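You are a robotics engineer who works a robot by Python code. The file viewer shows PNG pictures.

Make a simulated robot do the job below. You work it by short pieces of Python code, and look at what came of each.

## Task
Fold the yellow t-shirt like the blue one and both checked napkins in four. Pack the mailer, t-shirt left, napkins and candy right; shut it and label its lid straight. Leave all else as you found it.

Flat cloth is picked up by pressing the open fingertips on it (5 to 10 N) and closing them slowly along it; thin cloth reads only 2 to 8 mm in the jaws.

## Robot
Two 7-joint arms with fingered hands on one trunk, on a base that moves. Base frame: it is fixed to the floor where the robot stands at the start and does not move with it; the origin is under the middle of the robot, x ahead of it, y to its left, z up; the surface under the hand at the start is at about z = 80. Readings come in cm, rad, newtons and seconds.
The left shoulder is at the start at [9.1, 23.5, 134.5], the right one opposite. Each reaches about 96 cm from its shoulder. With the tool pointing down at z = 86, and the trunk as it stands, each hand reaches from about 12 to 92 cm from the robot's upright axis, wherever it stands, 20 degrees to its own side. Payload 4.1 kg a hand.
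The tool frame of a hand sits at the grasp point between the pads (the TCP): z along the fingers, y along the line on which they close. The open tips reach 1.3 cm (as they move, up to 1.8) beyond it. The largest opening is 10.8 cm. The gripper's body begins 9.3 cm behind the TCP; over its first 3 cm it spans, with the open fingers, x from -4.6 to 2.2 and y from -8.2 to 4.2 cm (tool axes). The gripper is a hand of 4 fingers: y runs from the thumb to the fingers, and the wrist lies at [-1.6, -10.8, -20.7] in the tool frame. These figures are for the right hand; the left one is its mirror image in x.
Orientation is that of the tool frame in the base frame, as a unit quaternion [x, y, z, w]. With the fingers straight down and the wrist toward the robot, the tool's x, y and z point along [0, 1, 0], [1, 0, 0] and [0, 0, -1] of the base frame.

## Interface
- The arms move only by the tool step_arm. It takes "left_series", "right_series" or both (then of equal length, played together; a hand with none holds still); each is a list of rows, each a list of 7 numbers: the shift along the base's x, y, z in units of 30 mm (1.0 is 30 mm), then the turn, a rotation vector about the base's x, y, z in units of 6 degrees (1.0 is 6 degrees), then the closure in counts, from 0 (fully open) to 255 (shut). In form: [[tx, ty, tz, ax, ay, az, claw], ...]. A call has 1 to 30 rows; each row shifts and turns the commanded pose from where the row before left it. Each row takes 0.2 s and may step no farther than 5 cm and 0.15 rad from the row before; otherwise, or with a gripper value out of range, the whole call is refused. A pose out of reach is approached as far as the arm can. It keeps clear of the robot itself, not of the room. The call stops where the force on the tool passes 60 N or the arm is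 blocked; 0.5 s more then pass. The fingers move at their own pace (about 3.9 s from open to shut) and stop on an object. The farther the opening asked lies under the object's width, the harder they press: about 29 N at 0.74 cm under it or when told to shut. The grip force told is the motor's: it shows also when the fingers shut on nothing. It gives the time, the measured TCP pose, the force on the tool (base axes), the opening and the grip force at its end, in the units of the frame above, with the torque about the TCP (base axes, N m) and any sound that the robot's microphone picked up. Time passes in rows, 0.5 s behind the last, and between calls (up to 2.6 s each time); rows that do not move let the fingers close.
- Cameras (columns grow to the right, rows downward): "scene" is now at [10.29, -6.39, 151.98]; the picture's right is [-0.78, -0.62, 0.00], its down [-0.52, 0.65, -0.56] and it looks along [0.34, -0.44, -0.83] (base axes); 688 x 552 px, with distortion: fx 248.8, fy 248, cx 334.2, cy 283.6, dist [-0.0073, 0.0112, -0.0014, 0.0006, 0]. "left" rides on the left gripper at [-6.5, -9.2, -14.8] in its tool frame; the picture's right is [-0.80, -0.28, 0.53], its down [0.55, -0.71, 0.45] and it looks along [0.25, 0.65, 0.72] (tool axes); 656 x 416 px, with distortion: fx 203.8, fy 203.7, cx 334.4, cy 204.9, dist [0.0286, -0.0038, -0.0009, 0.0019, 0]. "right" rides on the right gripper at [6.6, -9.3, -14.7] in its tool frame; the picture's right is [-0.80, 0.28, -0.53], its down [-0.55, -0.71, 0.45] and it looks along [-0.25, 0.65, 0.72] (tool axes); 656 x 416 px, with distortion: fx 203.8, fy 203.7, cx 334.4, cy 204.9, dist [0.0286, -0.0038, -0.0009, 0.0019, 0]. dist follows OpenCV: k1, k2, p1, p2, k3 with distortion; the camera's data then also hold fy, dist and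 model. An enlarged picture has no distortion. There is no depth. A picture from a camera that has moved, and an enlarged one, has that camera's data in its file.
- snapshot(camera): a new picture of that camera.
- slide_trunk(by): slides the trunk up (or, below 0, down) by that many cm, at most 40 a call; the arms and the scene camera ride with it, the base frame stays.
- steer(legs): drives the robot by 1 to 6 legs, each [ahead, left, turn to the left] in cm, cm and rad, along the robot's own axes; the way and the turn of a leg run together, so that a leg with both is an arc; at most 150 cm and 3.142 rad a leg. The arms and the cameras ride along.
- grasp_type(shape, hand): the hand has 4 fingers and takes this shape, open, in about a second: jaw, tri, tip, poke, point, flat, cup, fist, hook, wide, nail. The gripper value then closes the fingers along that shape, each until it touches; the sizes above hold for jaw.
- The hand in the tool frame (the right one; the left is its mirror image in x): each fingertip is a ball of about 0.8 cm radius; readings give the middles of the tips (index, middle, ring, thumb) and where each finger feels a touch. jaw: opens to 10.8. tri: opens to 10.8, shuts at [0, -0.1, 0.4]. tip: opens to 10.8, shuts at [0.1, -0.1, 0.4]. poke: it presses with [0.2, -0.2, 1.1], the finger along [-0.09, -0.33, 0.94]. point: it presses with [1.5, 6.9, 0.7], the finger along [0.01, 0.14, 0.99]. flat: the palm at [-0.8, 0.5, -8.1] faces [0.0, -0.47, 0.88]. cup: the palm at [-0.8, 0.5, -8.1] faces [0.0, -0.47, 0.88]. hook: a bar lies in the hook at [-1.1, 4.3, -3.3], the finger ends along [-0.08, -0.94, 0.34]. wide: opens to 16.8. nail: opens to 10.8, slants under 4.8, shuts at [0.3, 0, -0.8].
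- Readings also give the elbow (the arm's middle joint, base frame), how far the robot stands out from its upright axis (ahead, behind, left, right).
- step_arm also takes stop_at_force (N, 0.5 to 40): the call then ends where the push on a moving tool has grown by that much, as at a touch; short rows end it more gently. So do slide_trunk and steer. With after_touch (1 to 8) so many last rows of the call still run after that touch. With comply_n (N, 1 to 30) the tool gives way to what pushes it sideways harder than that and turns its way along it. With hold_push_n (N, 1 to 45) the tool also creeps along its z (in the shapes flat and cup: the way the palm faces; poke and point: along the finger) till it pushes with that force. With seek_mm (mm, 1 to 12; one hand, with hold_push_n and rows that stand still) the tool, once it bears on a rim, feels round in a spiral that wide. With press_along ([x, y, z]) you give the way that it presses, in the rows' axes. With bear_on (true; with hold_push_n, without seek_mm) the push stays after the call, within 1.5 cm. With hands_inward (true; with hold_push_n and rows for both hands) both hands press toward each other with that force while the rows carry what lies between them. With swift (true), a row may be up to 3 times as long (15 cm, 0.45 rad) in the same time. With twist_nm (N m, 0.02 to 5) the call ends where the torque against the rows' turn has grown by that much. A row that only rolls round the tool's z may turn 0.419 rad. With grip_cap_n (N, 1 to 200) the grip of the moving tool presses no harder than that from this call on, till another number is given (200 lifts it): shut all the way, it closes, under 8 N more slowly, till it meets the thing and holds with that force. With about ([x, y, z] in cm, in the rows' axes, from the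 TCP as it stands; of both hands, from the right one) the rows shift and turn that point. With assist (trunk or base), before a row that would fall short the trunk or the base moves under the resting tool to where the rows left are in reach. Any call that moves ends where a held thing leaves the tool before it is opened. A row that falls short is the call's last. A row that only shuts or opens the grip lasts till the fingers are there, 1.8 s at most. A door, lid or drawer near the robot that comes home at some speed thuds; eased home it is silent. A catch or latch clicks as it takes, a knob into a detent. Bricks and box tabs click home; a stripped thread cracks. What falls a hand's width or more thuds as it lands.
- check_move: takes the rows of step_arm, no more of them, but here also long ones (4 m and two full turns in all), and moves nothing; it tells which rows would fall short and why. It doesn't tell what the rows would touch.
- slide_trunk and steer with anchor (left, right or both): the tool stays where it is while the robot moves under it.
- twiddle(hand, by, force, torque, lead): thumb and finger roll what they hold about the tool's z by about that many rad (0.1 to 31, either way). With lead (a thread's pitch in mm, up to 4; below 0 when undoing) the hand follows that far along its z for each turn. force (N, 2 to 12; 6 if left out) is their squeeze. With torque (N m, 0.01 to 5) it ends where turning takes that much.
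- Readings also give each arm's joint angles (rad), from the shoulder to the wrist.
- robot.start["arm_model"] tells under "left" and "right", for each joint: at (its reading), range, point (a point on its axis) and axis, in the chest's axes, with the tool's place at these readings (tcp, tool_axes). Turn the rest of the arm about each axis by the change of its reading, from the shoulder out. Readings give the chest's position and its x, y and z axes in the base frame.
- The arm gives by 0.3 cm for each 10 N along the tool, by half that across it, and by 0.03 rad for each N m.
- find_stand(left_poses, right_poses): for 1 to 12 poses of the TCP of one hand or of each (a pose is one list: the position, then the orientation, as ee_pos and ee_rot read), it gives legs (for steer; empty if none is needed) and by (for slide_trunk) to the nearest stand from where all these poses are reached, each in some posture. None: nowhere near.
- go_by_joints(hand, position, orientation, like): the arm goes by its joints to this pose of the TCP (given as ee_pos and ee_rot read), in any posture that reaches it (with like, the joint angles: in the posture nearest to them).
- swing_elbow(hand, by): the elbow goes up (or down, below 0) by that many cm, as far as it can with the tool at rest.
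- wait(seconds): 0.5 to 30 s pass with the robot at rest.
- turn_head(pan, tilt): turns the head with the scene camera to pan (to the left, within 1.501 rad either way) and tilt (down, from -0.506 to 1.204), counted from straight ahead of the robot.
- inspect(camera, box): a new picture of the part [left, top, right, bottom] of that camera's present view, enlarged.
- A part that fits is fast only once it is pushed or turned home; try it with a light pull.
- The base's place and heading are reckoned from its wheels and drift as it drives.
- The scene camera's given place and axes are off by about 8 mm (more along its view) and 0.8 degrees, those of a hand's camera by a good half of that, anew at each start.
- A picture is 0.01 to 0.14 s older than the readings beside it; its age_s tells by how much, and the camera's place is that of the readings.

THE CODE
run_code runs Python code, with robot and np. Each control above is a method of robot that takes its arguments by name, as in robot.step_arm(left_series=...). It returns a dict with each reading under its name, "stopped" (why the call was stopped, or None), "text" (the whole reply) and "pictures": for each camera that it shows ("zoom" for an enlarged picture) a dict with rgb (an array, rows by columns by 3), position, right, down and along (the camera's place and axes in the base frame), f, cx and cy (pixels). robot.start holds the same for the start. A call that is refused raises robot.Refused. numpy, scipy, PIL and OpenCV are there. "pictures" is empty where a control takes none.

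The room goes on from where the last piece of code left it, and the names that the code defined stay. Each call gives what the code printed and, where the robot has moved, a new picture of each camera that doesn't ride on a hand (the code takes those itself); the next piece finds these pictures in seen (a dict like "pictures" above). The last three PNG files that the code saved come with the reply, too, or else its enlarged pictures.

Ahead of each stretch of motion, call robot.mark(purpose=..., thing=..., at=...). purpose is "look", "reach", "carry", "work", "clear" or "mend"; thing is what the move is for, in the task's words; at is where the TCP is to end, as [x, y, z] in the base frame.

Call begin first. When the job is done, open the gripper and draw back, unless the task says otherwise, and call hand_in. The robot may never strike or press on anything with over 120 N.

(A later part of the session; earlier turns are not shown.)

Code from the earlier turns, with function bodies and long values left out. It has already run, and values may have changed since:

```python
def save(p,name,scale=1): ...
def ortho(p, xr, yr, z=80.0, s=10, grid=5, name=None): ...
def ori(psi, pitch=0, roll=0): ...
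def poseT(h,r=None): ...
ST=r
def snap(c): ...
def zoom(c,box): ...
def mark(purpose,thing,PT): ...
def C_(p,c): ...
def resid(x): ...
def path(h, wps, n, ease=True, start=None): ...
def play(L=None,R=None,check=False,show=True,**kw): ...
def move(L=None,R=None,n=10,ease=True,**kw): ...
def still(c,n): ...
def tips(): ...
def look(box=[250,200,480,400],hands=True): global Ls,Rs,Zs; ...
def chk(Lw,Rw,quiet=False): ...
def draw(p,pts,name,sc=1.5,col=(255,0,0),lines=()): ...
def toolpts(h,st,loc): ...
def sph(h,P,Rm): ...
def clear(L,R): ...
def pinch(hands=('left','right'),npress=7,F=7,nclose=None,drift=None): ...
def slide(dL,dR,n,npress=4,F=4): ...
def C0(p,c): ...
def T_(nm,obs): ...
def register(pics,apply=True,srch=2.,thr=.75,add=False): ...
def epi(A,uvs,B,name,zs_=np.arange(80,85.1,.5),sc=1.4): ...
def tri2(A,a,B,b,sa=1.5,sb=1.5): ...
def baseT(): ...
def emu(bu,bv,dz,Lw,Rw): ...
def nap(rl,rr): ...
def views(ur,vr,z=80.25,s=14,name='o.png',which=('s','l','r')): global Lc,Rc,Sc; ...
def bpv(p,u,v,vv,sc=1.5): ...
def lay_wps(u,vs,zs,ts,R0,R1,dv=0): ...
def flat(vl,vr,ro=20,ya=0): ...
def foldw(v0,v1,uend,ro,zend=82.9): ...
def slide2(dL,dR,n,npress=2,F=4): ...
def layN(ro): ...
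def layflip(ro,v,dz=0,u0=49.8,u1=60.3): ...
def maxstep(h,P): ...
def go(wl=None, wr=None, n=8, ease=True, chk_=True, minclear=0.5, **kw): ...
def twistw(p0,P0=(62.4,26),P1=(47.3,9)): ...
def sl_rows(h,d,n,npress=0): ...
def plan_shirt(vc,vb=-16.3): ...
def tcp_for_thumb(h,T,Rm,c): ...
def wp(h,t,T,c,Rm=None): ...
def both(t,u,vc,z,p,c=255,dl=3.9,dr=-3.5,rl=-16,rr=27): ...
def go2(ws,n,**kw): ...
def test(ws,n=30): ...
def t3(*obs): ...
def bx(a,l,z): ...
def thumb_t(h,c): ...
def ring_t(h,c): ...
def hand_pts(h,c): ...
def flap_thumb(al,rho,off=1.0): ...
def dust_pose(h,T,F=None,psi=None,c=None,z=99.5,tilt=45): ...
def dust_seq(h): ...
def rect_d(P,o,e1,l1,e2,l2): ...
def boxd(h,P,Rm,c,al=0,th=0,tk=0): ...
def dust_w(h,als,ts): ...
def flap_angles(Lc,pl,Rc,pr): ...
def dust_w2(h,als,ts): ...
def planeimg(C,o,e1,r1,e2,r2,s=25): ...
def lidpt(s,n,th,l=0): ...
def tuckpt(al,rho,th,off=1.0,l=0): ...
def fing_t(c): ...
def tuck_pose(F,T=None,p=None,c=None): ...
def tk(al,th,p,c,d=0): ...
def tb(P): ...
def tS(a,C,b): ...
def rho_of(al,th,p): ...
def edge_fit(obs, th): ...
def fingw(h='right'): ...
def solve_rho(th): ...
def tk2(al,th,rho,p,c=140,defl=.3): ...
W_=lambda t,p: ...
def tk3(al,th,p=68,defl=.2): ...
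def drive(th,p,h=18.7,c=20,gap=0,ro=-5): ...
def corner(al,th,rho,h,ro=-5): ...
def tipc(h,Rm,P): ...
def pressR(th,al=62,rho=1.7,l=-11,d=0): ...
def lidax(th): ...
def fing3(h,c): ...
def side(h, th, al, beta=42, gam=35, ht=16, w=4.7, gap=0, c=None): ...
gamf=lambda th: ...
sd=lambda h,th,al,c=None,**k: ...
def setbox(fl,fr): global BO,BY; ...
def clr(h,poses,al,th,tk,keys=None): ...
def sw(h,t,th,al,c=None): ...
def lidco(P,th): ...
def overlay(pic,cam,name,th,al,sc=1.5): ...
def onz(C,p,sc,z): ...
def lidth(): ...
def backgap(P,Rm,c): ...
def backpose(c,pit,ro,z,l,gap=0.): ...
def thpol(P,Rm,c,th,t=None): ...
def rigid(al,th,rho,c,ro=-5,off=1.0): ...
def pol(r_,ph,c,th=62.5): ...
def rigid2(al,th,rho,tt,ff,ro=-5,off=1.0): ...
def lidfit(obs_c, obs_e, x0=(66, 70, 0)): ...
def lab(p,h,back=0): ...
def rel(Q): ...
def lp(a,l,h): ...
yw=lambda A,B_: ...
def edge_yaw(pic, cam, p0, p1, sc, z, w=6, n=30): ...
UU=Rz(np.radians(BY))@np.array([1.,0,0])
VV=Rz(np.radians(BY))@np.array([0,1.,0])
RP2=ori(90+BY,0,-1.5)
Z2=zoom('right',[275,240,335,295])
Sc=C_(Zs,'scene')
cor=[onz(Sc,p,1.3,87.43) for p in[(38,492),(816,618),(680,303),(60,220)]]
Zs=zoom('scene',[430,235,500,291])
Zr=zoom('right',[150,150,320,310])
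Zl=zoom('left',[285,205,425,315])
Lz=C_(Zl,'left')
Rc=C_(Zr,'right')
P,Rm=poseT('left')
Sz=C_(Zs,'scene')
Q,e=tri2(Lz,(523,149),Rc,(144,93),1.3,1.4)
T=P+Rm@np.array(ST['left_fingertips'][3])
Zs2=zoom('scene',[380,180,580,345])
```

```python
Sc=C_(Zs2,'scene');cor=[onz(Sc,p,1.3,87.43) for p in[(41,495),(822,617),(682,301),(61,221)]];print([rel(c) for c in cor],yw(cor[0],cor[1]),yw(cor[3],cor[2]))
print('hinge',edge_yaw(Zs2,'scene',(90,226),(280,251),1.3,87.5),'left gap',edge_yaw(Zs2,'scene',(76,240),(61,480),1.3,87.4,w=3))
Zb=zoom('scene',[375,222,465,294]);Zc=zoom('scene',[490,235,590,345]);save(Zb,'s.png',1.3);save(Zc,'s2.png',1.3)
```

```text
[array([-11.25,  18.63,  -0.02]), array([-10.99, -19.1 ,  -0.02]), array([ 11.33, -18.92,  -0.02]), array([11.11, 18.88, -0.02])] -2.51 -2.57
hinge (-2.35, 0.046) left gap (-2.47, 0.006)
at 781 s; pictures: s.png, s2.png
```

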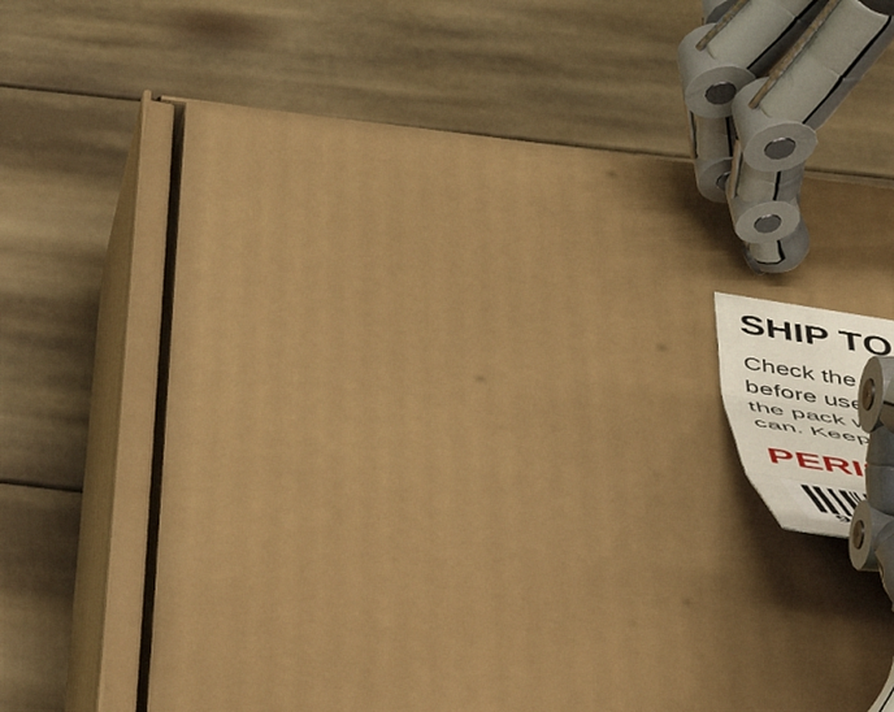

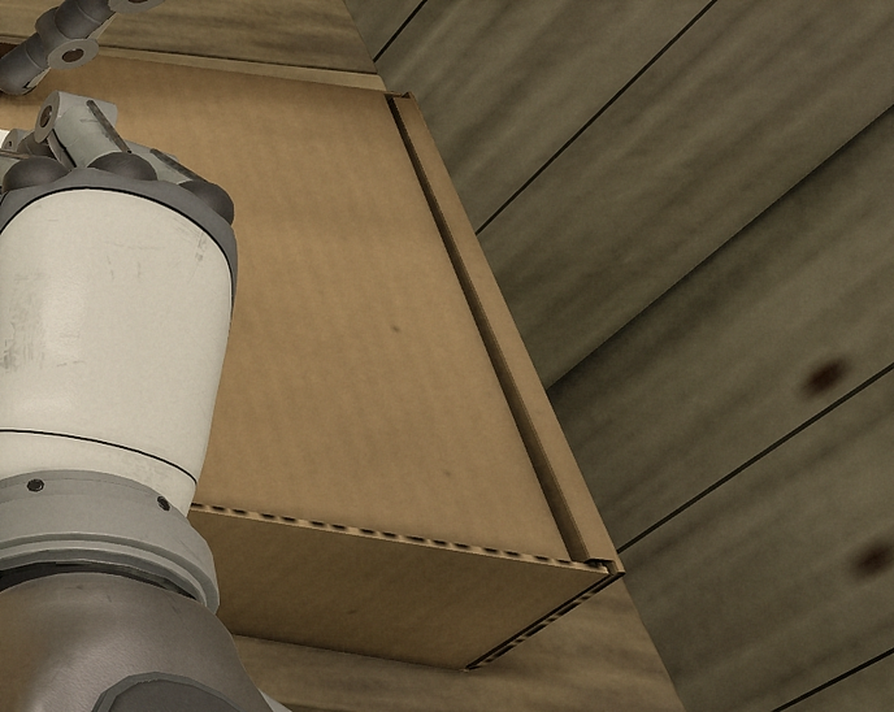

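```python
r=play(None,still(180,3),hold_push_n=10,bear_on=True)
assert r['stopped'] is None
P,Rm=poseT('left')
r=go([(1,P-.45*VV,Rm,212)],None,3)
Zs=zoom('scene',[430,235,500,291]);save(Zs,'s.png',1.3);Zr=zoom('right',[150,150,320,310]);save(Zr,'r.png',1.4);Zs2=zoom('scene',[380,180,580,345])
print('R far',edge_yaw(Zr,'right',(785,238),(670,476),1.4,87.5,w=9),'R right',edge_yaw(Zr,'right',(535,405),(655,480),1.4,87.5,w=9),'scene',edge_yaw(Zs,'scene',(230,211),(500,255),1.3,87.5,w=9),edge_yaw(Zs,'scene',(221,220),(228,320),1.3,87.5,w=12))
print('hinge',edge_yaw(Zs2,'scene',(90,226),(280,251),1.3,87.5),'left gap',edge_yaw(Zs2,'scene',(76,240),(61,480),1.3,87.4,w=3))
```

```text
t 781.8 stopped: None | robot [-0.82, 1.69, -0.375] chest z 113.29
  left T [ 52.1  -24.89  91.08] y [ 0.6  -0.07  0.8 ] z [ 0.79 -0.1  -0.6 ] F [ 0.8  -0.65 -0.4 ] open 1.98 grip 0.1 
      q [ 1.13 -0.08 -1.61  1.58 -0.48 -1.82  1.73] elbow [39. 12. 95.]
  right T [ 64.32 -25.5   88.84] y [0.05 1.   0.  ] z [ 0.03  0.   -1.  ] F [-1.86 -1.28 12.6 ] open 3.12 grip 0.2 
      q [ 1.26  1.13 -1.43  1.27 -0.81  1.07  1.74] elbow [ 35. -50. 114.]
  * right_touch: [[1.28, 2.49, 1.25], -, -, [0.18, -2.64, 1.34]]
  * right joints allow a turn about the tool's z of: [0.873, -5.061]
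rows 3 clear 8.4
t 782.9 stopped: None | robot [-0.82, 1.69, -0.375] chest z 113.28
  left T [ 52.13 -25.26  91.1 ] y [ 0.6  -0.07  0.8 ] z [ 0.79 -0.1  -0.6 ] F [ 0.87 -0.3  -0.8 ] open 1.98 grip 0.1 
      q [ 1.16 -0.09 -1.63  1.57 -0.45 -1.83  1.76] elbow [39. 11. 96.]
  right T [ 64.32 -25.44  88.85] y [0.05 1.   0.  ] z [ 0.03 -0.   -1.  ] F [-1.8  -0.08 10.5 ] open 3.12 grip 0.1 
      q [ 1.26  1.13 -1.43  1.27 -0.81  1.07  1.74] elbow [ 35. -50. 114.]
  * right_touch: [[1.31, 2.36, 1.25], -, -, [0.2, -2.75, 1.32]]
  * left joints allow a turn about the tool's z of: [2.094, -0.524]
R far (-4.93, 0.0) R right (-4.83, 0.002) scene (-4.88, 0.003) (-4.78, 0.005)
hinge (-2.39, 0.045) left gap (-2.45, 0.005)
at 783 s; pictures: scene, s.png, r.png
```

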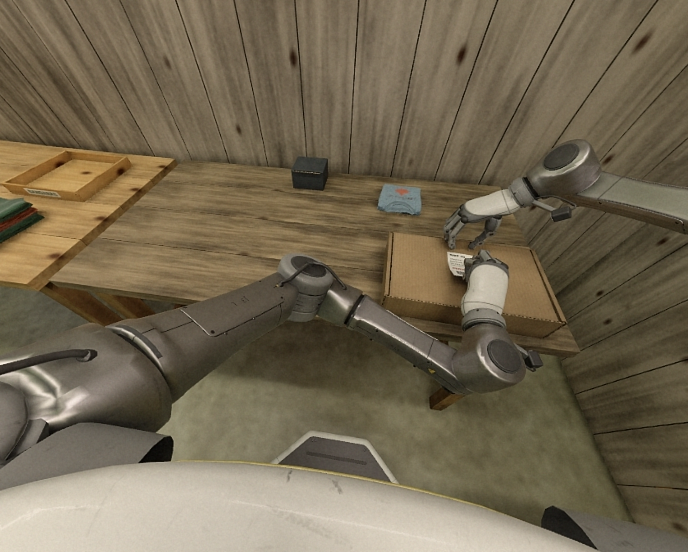

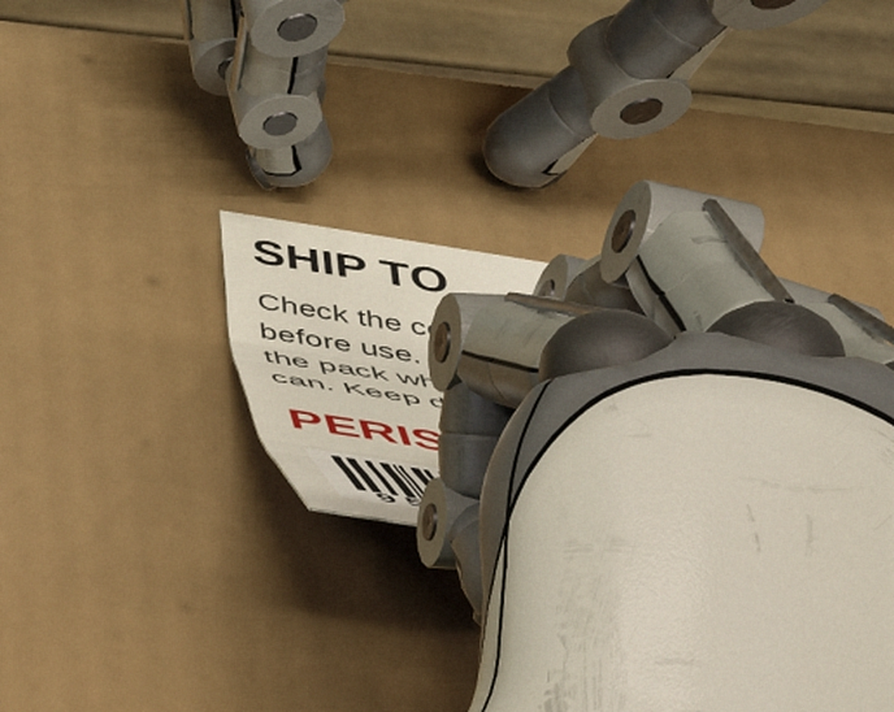

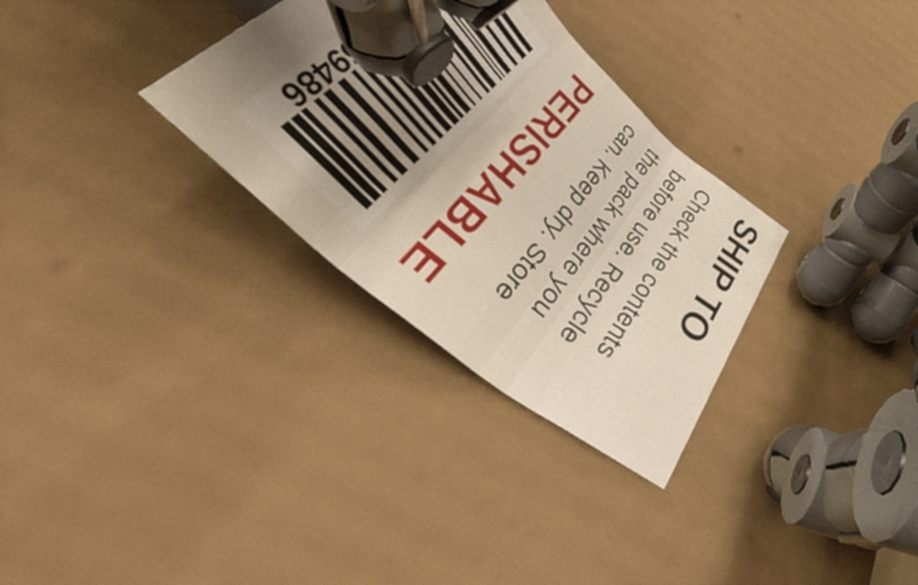

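```python
P,Rm=poseT('left')
mark('clear','label',P-2.6*UU)
L=path('left',[(1,P-2.6*UU+[0,0,.1],Rm,212)],5,ease=False)
r=play(L,None,stop_at_force=7)
Zs=zoom('scene',[380,180,580,345]);save(Zs,'s.png',1.3);Zr=zoom('right',[150,150,320,310]);save(Zr,'r.png',1.4);Zl=zoom('left',[285,205,425,315]);save(Zl,'z.png',1.3)
```

```text
t 784.3 stopped: None | robot [-0.82, 1.69, -0.375] chest z 113.28
  left T [ 49.57 -25.15  91.17] y [ 0.6  -0.07  0.8 ] z [ 0.79 -0.1  -0.6 ] F [ 2.4  -0.33 -1.1 ] open 1.98 grip 0.1 
      q [ 1.14 -0.11 -1.64  1.61 -0.47 -1.89  1.73] elbow [38. 11. 95.]
  right T [ 64.3  -25.43  88.83] y [0.05 1.   0.  ] z [ 0.03  0.   -1.  ] F [-1.69  0.18  9.5 ] open 3.35 grip 0.0 
      q [ 1.26  1.13 -1.43  1.27 -0.81  1.07  1.74] elbow [ 35. -50. 114.]
  * right_touch: [[1.33, 2.58, 1.3], -, -, [0.24, -2.84, 1.25]]
  * left joints allow a turn about the tool's z of: [2.269, -0.349]
at 784 s; pictures: scene, s.png, r.png, z.png
```

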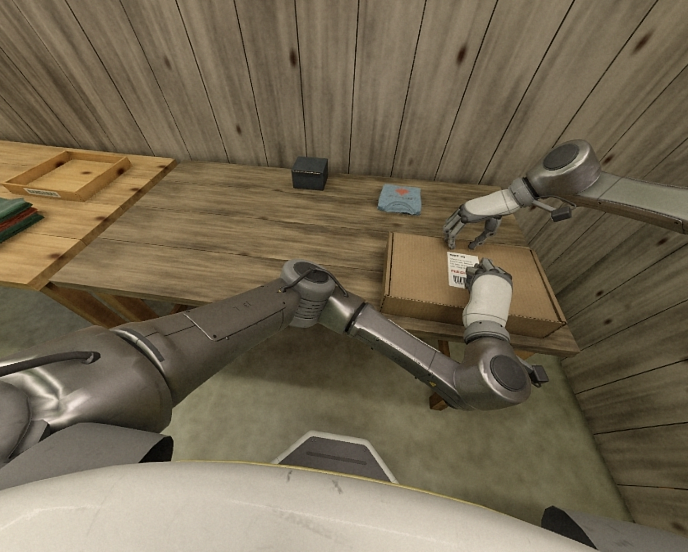

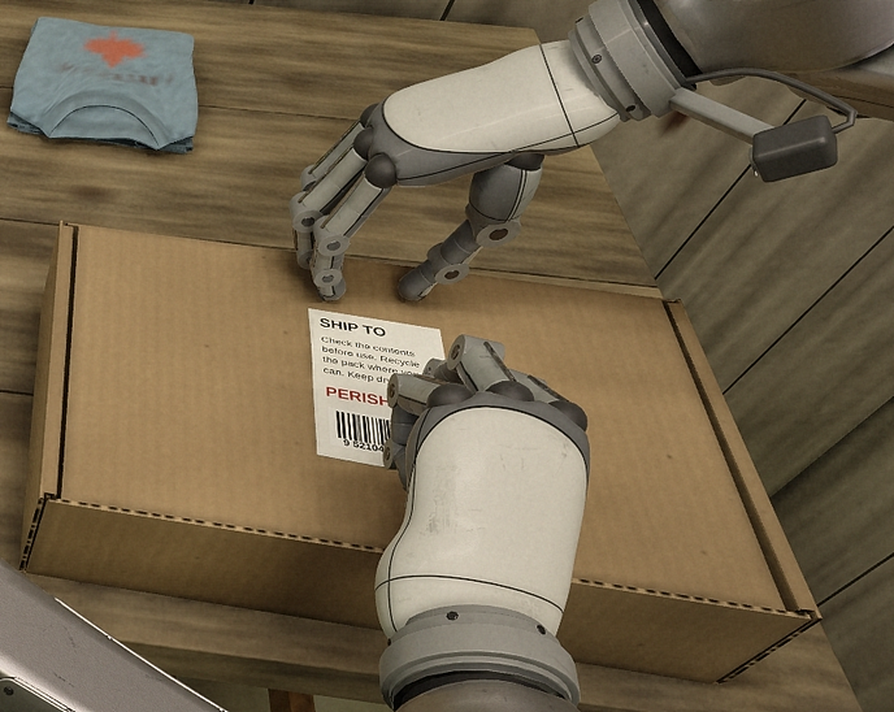

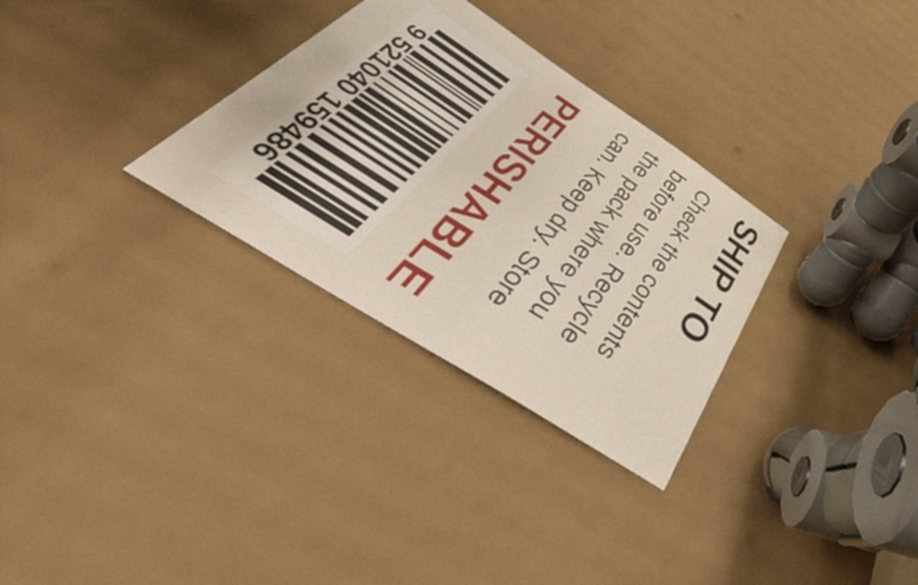

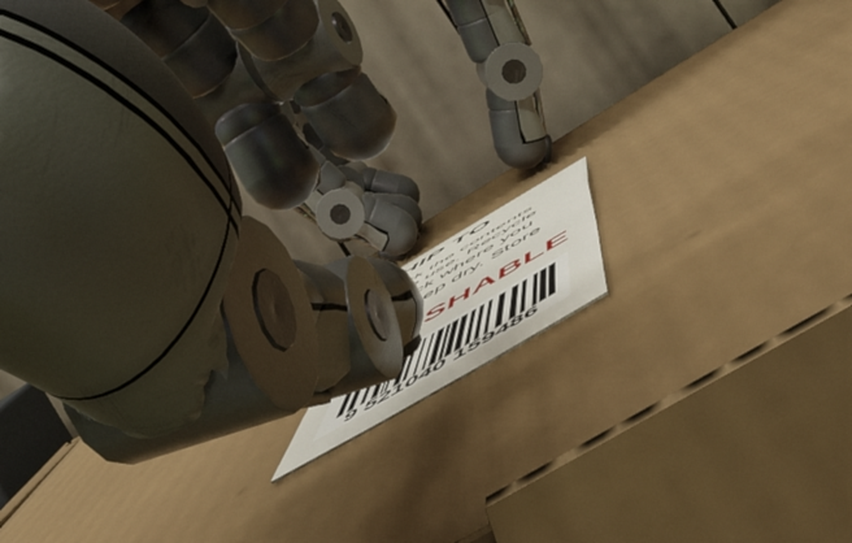

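```python
P,Rm=poseT('left')
mark('work','label (press on)',lp(.15,0,1.3))
wl=[(.2,P+[-1,1.5,4],ori(-4,50,0),170),(.6,[51,-6,100],ori(-3,38,0),80),(1,[54,14,103],ori(0,25,0),0)]
wr=[(.2,lp(7.6,0,2.6),RP2,180),(.7,lp(1.0,0,2.7),RP2,180),(1,lp(.15,0,1.6),RP2,180)]
r=go(wl,wr,15)
r=play(None,still(180,6),hold_push_n=16);print(rel(poseT('right')[0]))
mark('work','label (press on)',lp(-3.65,0,1.2))
r=go(None,[(.3,lp(-.3,0,2.4),RP2,180),(.7,lp(-3.3,.1,2.3),RP2,180),(1,lp(-3.65,.1,1.5),RP2,180)],6)
r=play(None,still(180,6),hold_push_n=16);print(rel(poseT('right')[0]))
Zs=zoom('scene',[380,180,580,345]);save(Zs,'s.png',1.3);Rs=snap('right');save(Rs,'r.png',1.5)
```

```text
rows 15 clear 9.2
t 788.5 stopped: None | robot [-0.82, 1.69, -0.375] chest z 113.25
  left T [ 54.07  13.88 103.  ] y [ 0.91 -0.    0.42] z [ 0.42  0.   -0.91] F [ 1.04 -0.98 -2.5 ] open 10.45 grip 0.1 
      q [ 0.65 -0.06 -0.32  2.43 -0.35 -2.01  0.25] elbow [31. 18. 84.]
  right T [ 56.46 -25.16  88.68] y [0.05 1.   0.  ] z [ 0.03  0.   -1.  ] F [-0.5  -1.17  1.7 ] open 3.09 grip 7.6 
      q [ 1.21  1.3  -1.43  1.6  -0.87  0.94  1.85] elbow [ 30. -55. 116.]
  * right_touch: [[1.29, 2.18, 1.28], -, -, -]
  * left joints allow a turn about the tool's z of: [0.175, -0.524]
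  * right joints allow a turn about the tool's z of: [0.698, -5.236]
t 789.2 stopped: stopped in row 1 (right hand): the held thing left the tool; the commanded pose is now the measured one | robot [-0.82, 1.69, -0.375] chest z 113.25
  left T [ 54.06  13.89 103.02] y [ 0.91 -0.    0.42] z [ 0.42 -0.   -0.91] F [ 1.1  -0.85 -2.5 ] open 10.58 grip 0.1 
      q [ 0.65 -0.06 -0.32  2.43 -0.35 -2.01  0.25] elbow [31. 18. 84.]
  right T [ 56.43 -25.13  88.74] y [0.05 1.   0.  ] z [ 0.03  0.   -1.  ] F [-0.72 -1.15  5.2 ] open 3.17 grip 0.0 
      q [ 1.21  1.3  -1.43  1.6  -0.86  0.94  1.85] elbow [ 30. -55. 116.]
  * right_touch: [[1.33, 2.59, 1.32], -, -, [0.26, -2.83, 1.25]]
  * right joints allow a turn about the tool's z of: [0.698, -5.236]
  * stopped in row 1 (right hand): the held thing left the tool; the commanded pose is now the measured one
[ 0.16 -0.05  1.29]
rows 6 clear 32.8
t 790.9 stopped: None | robot [-0.82, 1.69, -0.375] chest z 113.25
  left T [ 54.07  13.88 103.01] y [ 0.91 -0.    0.42] z [ 0.42  0.   -0.91] F [ 0.95 -1.02 -2.5 ] open 10.58 grip 0.0 
      q [ 0.65 -0.06 -0.32  2.43 -0.35 -2.01  0.25] elbow [31. 18. 84.]
  right T [ 52.64 -24.81  88.83] y [0.05 1.   0.  ] z [ 0.03  0.   -1.  ] F [-0.87 -0.78  0.2 ] open 3.2 grip 0.0 
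      q [ 1.19  1.37 -1.42  1.74 -0.9   0.89  1.9 ] elbow [ 27. -56. 117.]
  * right joints allow a turn about the tool's z of: [0.698, -5.236]
t 792.6 stopped: None | robot [-0.82, 1.69, -0.375] chest z 113.25
  left T [ 54.    13.9  103.03] y [ 0.91 -0.    0.42] z [ 0.42 -0.   -0.91] F [ 0.85 -0.52 -1.9 ] open 10.58 grip 0.0 
      q [ 0.64 -0.06 -0.32  2.42 -0.35 -2.01  0.25] elbow [31. 18. 84.]
  right T [ 52.64 -24.77  88.62] y [ 0.05  1.   -0.  ] z [ 0.03 -0.   -1.  ] F [-2.41 -2.04 16.5 ] open 3.35 grip 0.1 
      q [ 1.19  1.36 -1.43  1.74 -0.91  0.88  1.91] elbow [ 28. -56. 117.]
  * right_touch: [[1.27, 2.43, 1.31], [-1.25, 2.16, 1.29], -, [0.16, -2.9, 1.3]]
  * right joints allow a turn about the tool's z of: [0.698, -5.236]
[-3.64  0.12  1.17]
at 793 s; pictures: scene, s.png, r.png
```

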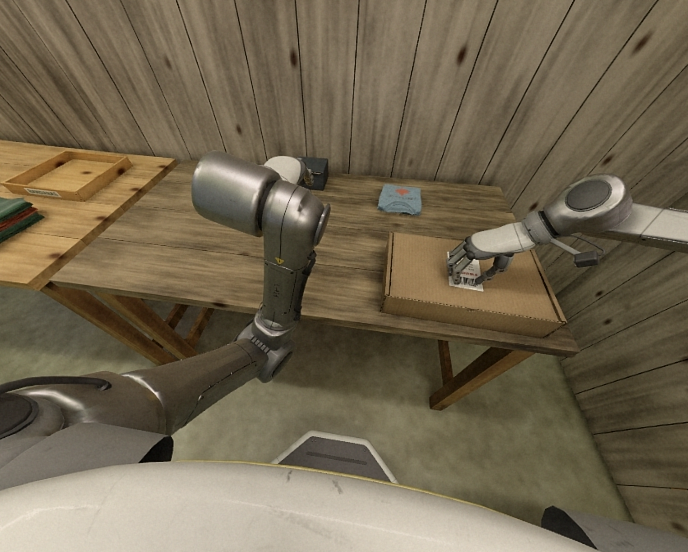

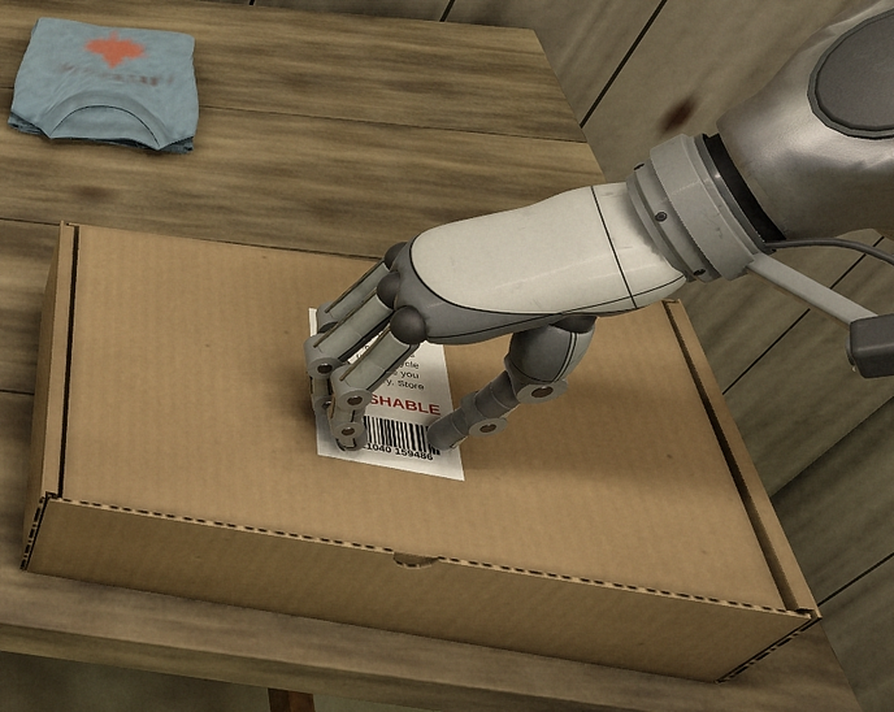

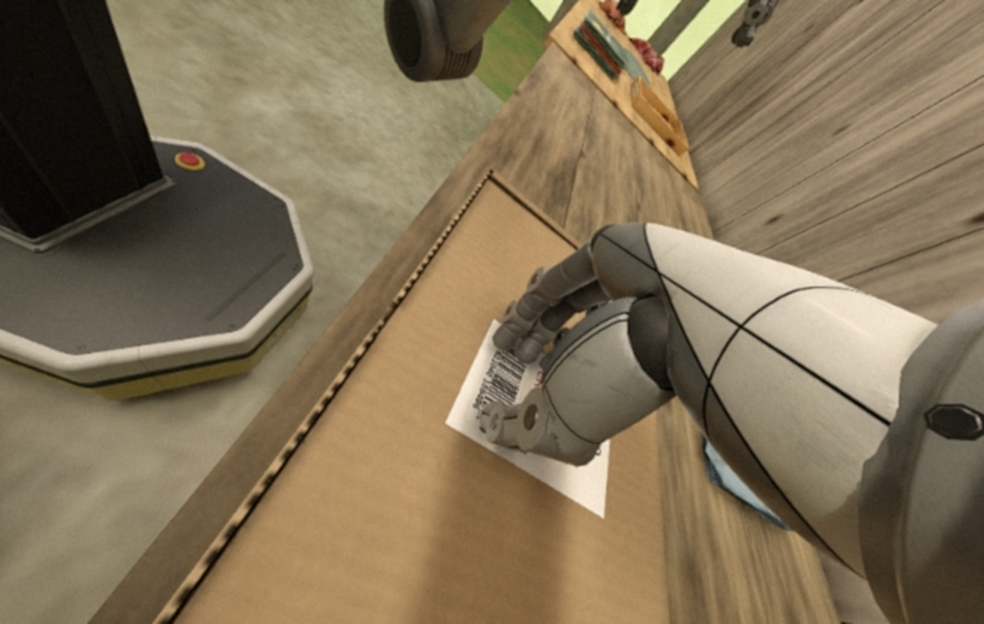

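```python
P,Rm=poseT('right')
mark('work','label (smooth down)',P+7.4*UU)
Rw=path('right',[(1,P+7.4*UU+[0,0,.1]-.15*VV,Rm,180)],14,ease=False)
r=play(None,Rw,hold_push_n=13);print(rel(poseT('right')[0]))
Zs=zoom('scene',[380,180,580,345]);save(Zs,'s.png',1.3);Rs=snap('right');save(Rs,'r.png',1.5)
```

```text
t 795.9 stopped: None | robot [-0.82, 1.69, -0.375] chest z 113.25
  left T [ 54.02  13.91 103.04] y [ 0.91 -0.    0.42] z [ 0.42 -0.   -0.91] F [ 0.52 -0.22 -2.3 ] open 10.58 grip 0.0 
      q [ 0.65 -0.06 -0.32  2.43 -0.35 -2.01  0.25] elbow [31. 18. 84.]
  right T [ 60.01 -25.28  88.8 ] y [0.05 1.   0.  ] z [ 0.02 -0.   -1.  ] F [-3.81 -0.99 12.9 ] open 3.3 grip 0.1 
      q [ 1.22  1.22 -1.41  1.45 -0.85  1.    1.81] elbow [ 32. -53. 115.]
  * right_touch: [[1.3, 2.41, 1.26], -, -, [0.11, -2.95, 1.25]]
  * right joints allow a turn about the tool's z of: [0.698, -5.236]
[ 3.75 -0.02  1.35]
at 796 s; pictures: scene, s.png, r.png
```

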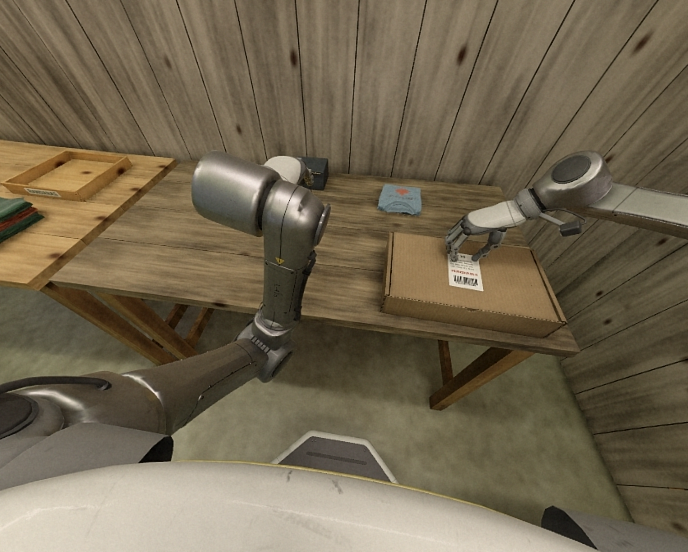

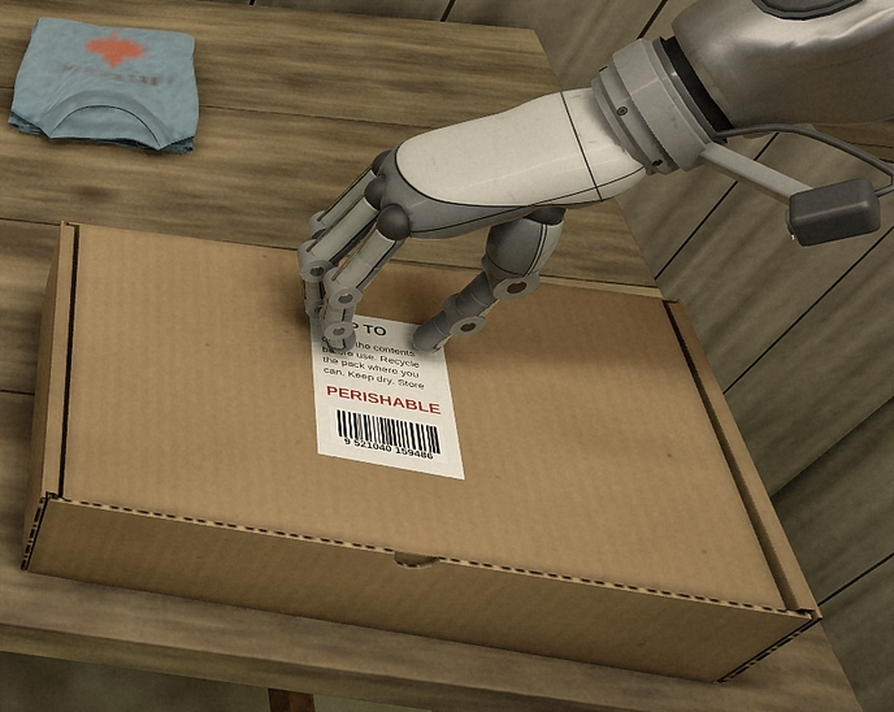

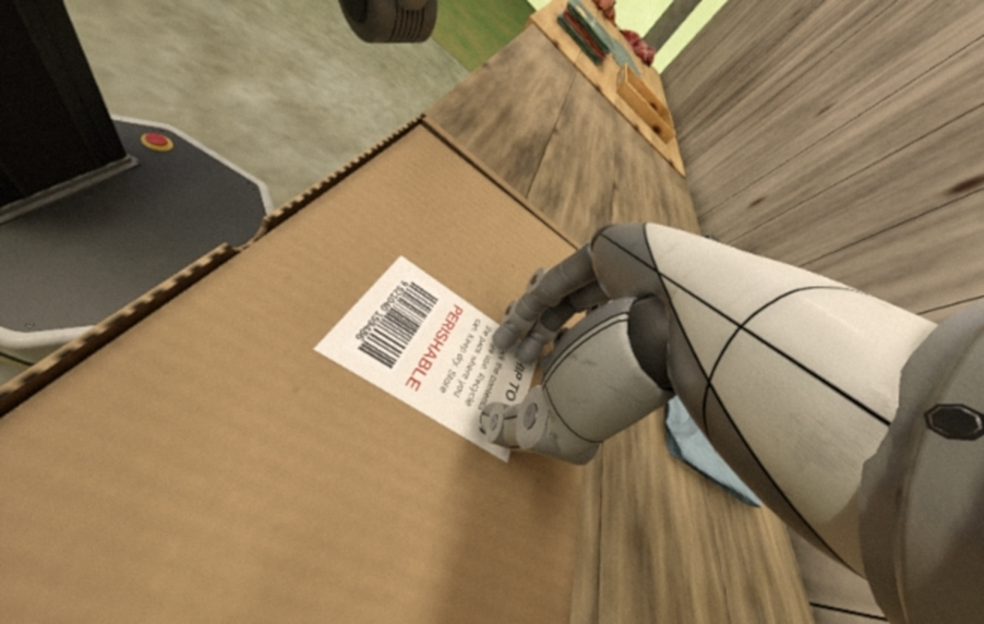

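```python
P,Rm=poseT('right')
mark('clear','mailer',[56,-34,107])
r=go(None,[(.25,P+[0,0,4],Rm,165),(1,[56,-34,107],ori(75,8,0),0)],15)
Zs=zoom('scene',[375,215,580,350]);save(Zs,'s.png',1.3);Rs=snap('right');save(Rs,'r.png',1.5)
Sc=C_(Zs,'scene');ortho(Sc,(42,72),(-48,-3),z=87.45,s=22,grid=0,name='o.png')
```

```text
rows 15 clear 33.5
t 799.3 stopped: None | robot [-0.82, 1.69, -0.375] chest z 113.25
  left T [ 54.08  13.89 103.  ] y [ 0.91 -0.    0.42] z [ 0.42 -0.   -0.91] F [ 0.41 -0.48 -1.6 ] open 10.58 grip 0.0 
      q [ 0.65 -0.06 -0.32  2.43 -0.35 -2.01  0.25] elbow [31. 18. 84.]
  right T [ 56.07 -34.04 106.4 ] y [0.25 0.96 0.14] z [ 0.04  0.13 -0.99] F [0.02 0.22 0.6 ] open 9.85 grip 0.0 
      q [ 1.3   1.56 -1.27  1.54 -0.65  1.17  1.93] elbow [ 22. -58. 122.]
  * right joints allow a turn about the tool's z of: [0.698, -5.236]
at 799 s; pictures: scene, s.png, r.png, o.png
```

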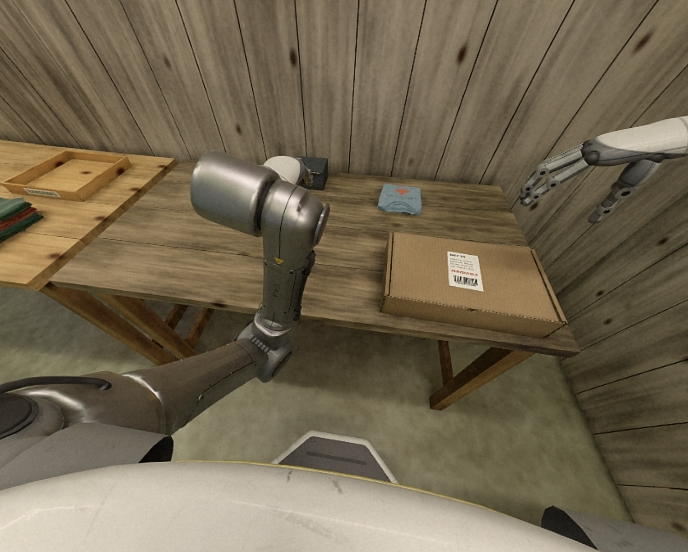

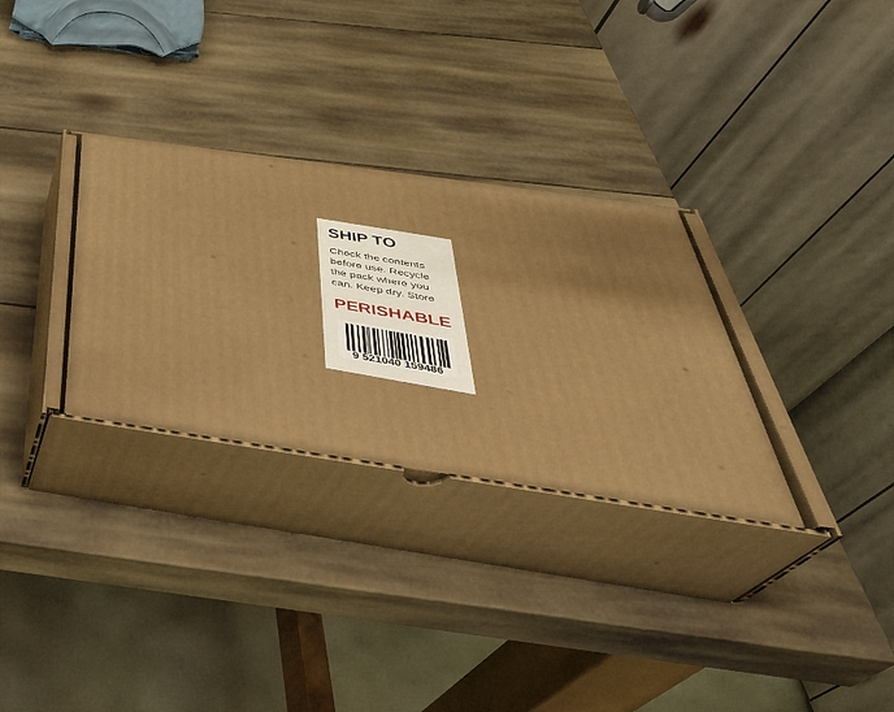

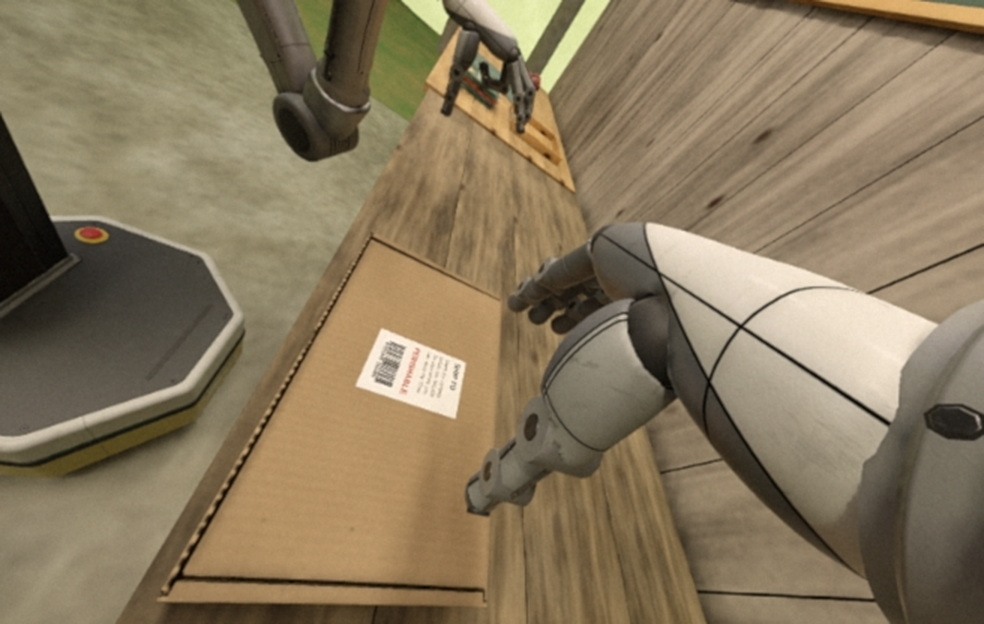

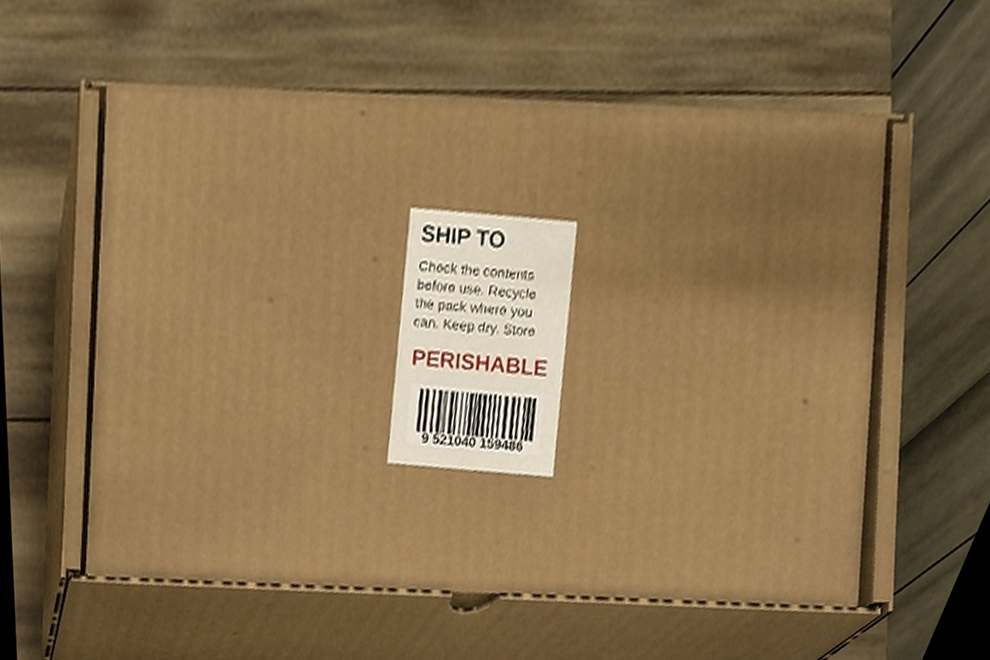

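Request:
hand_in()

```text
Handed in.
```

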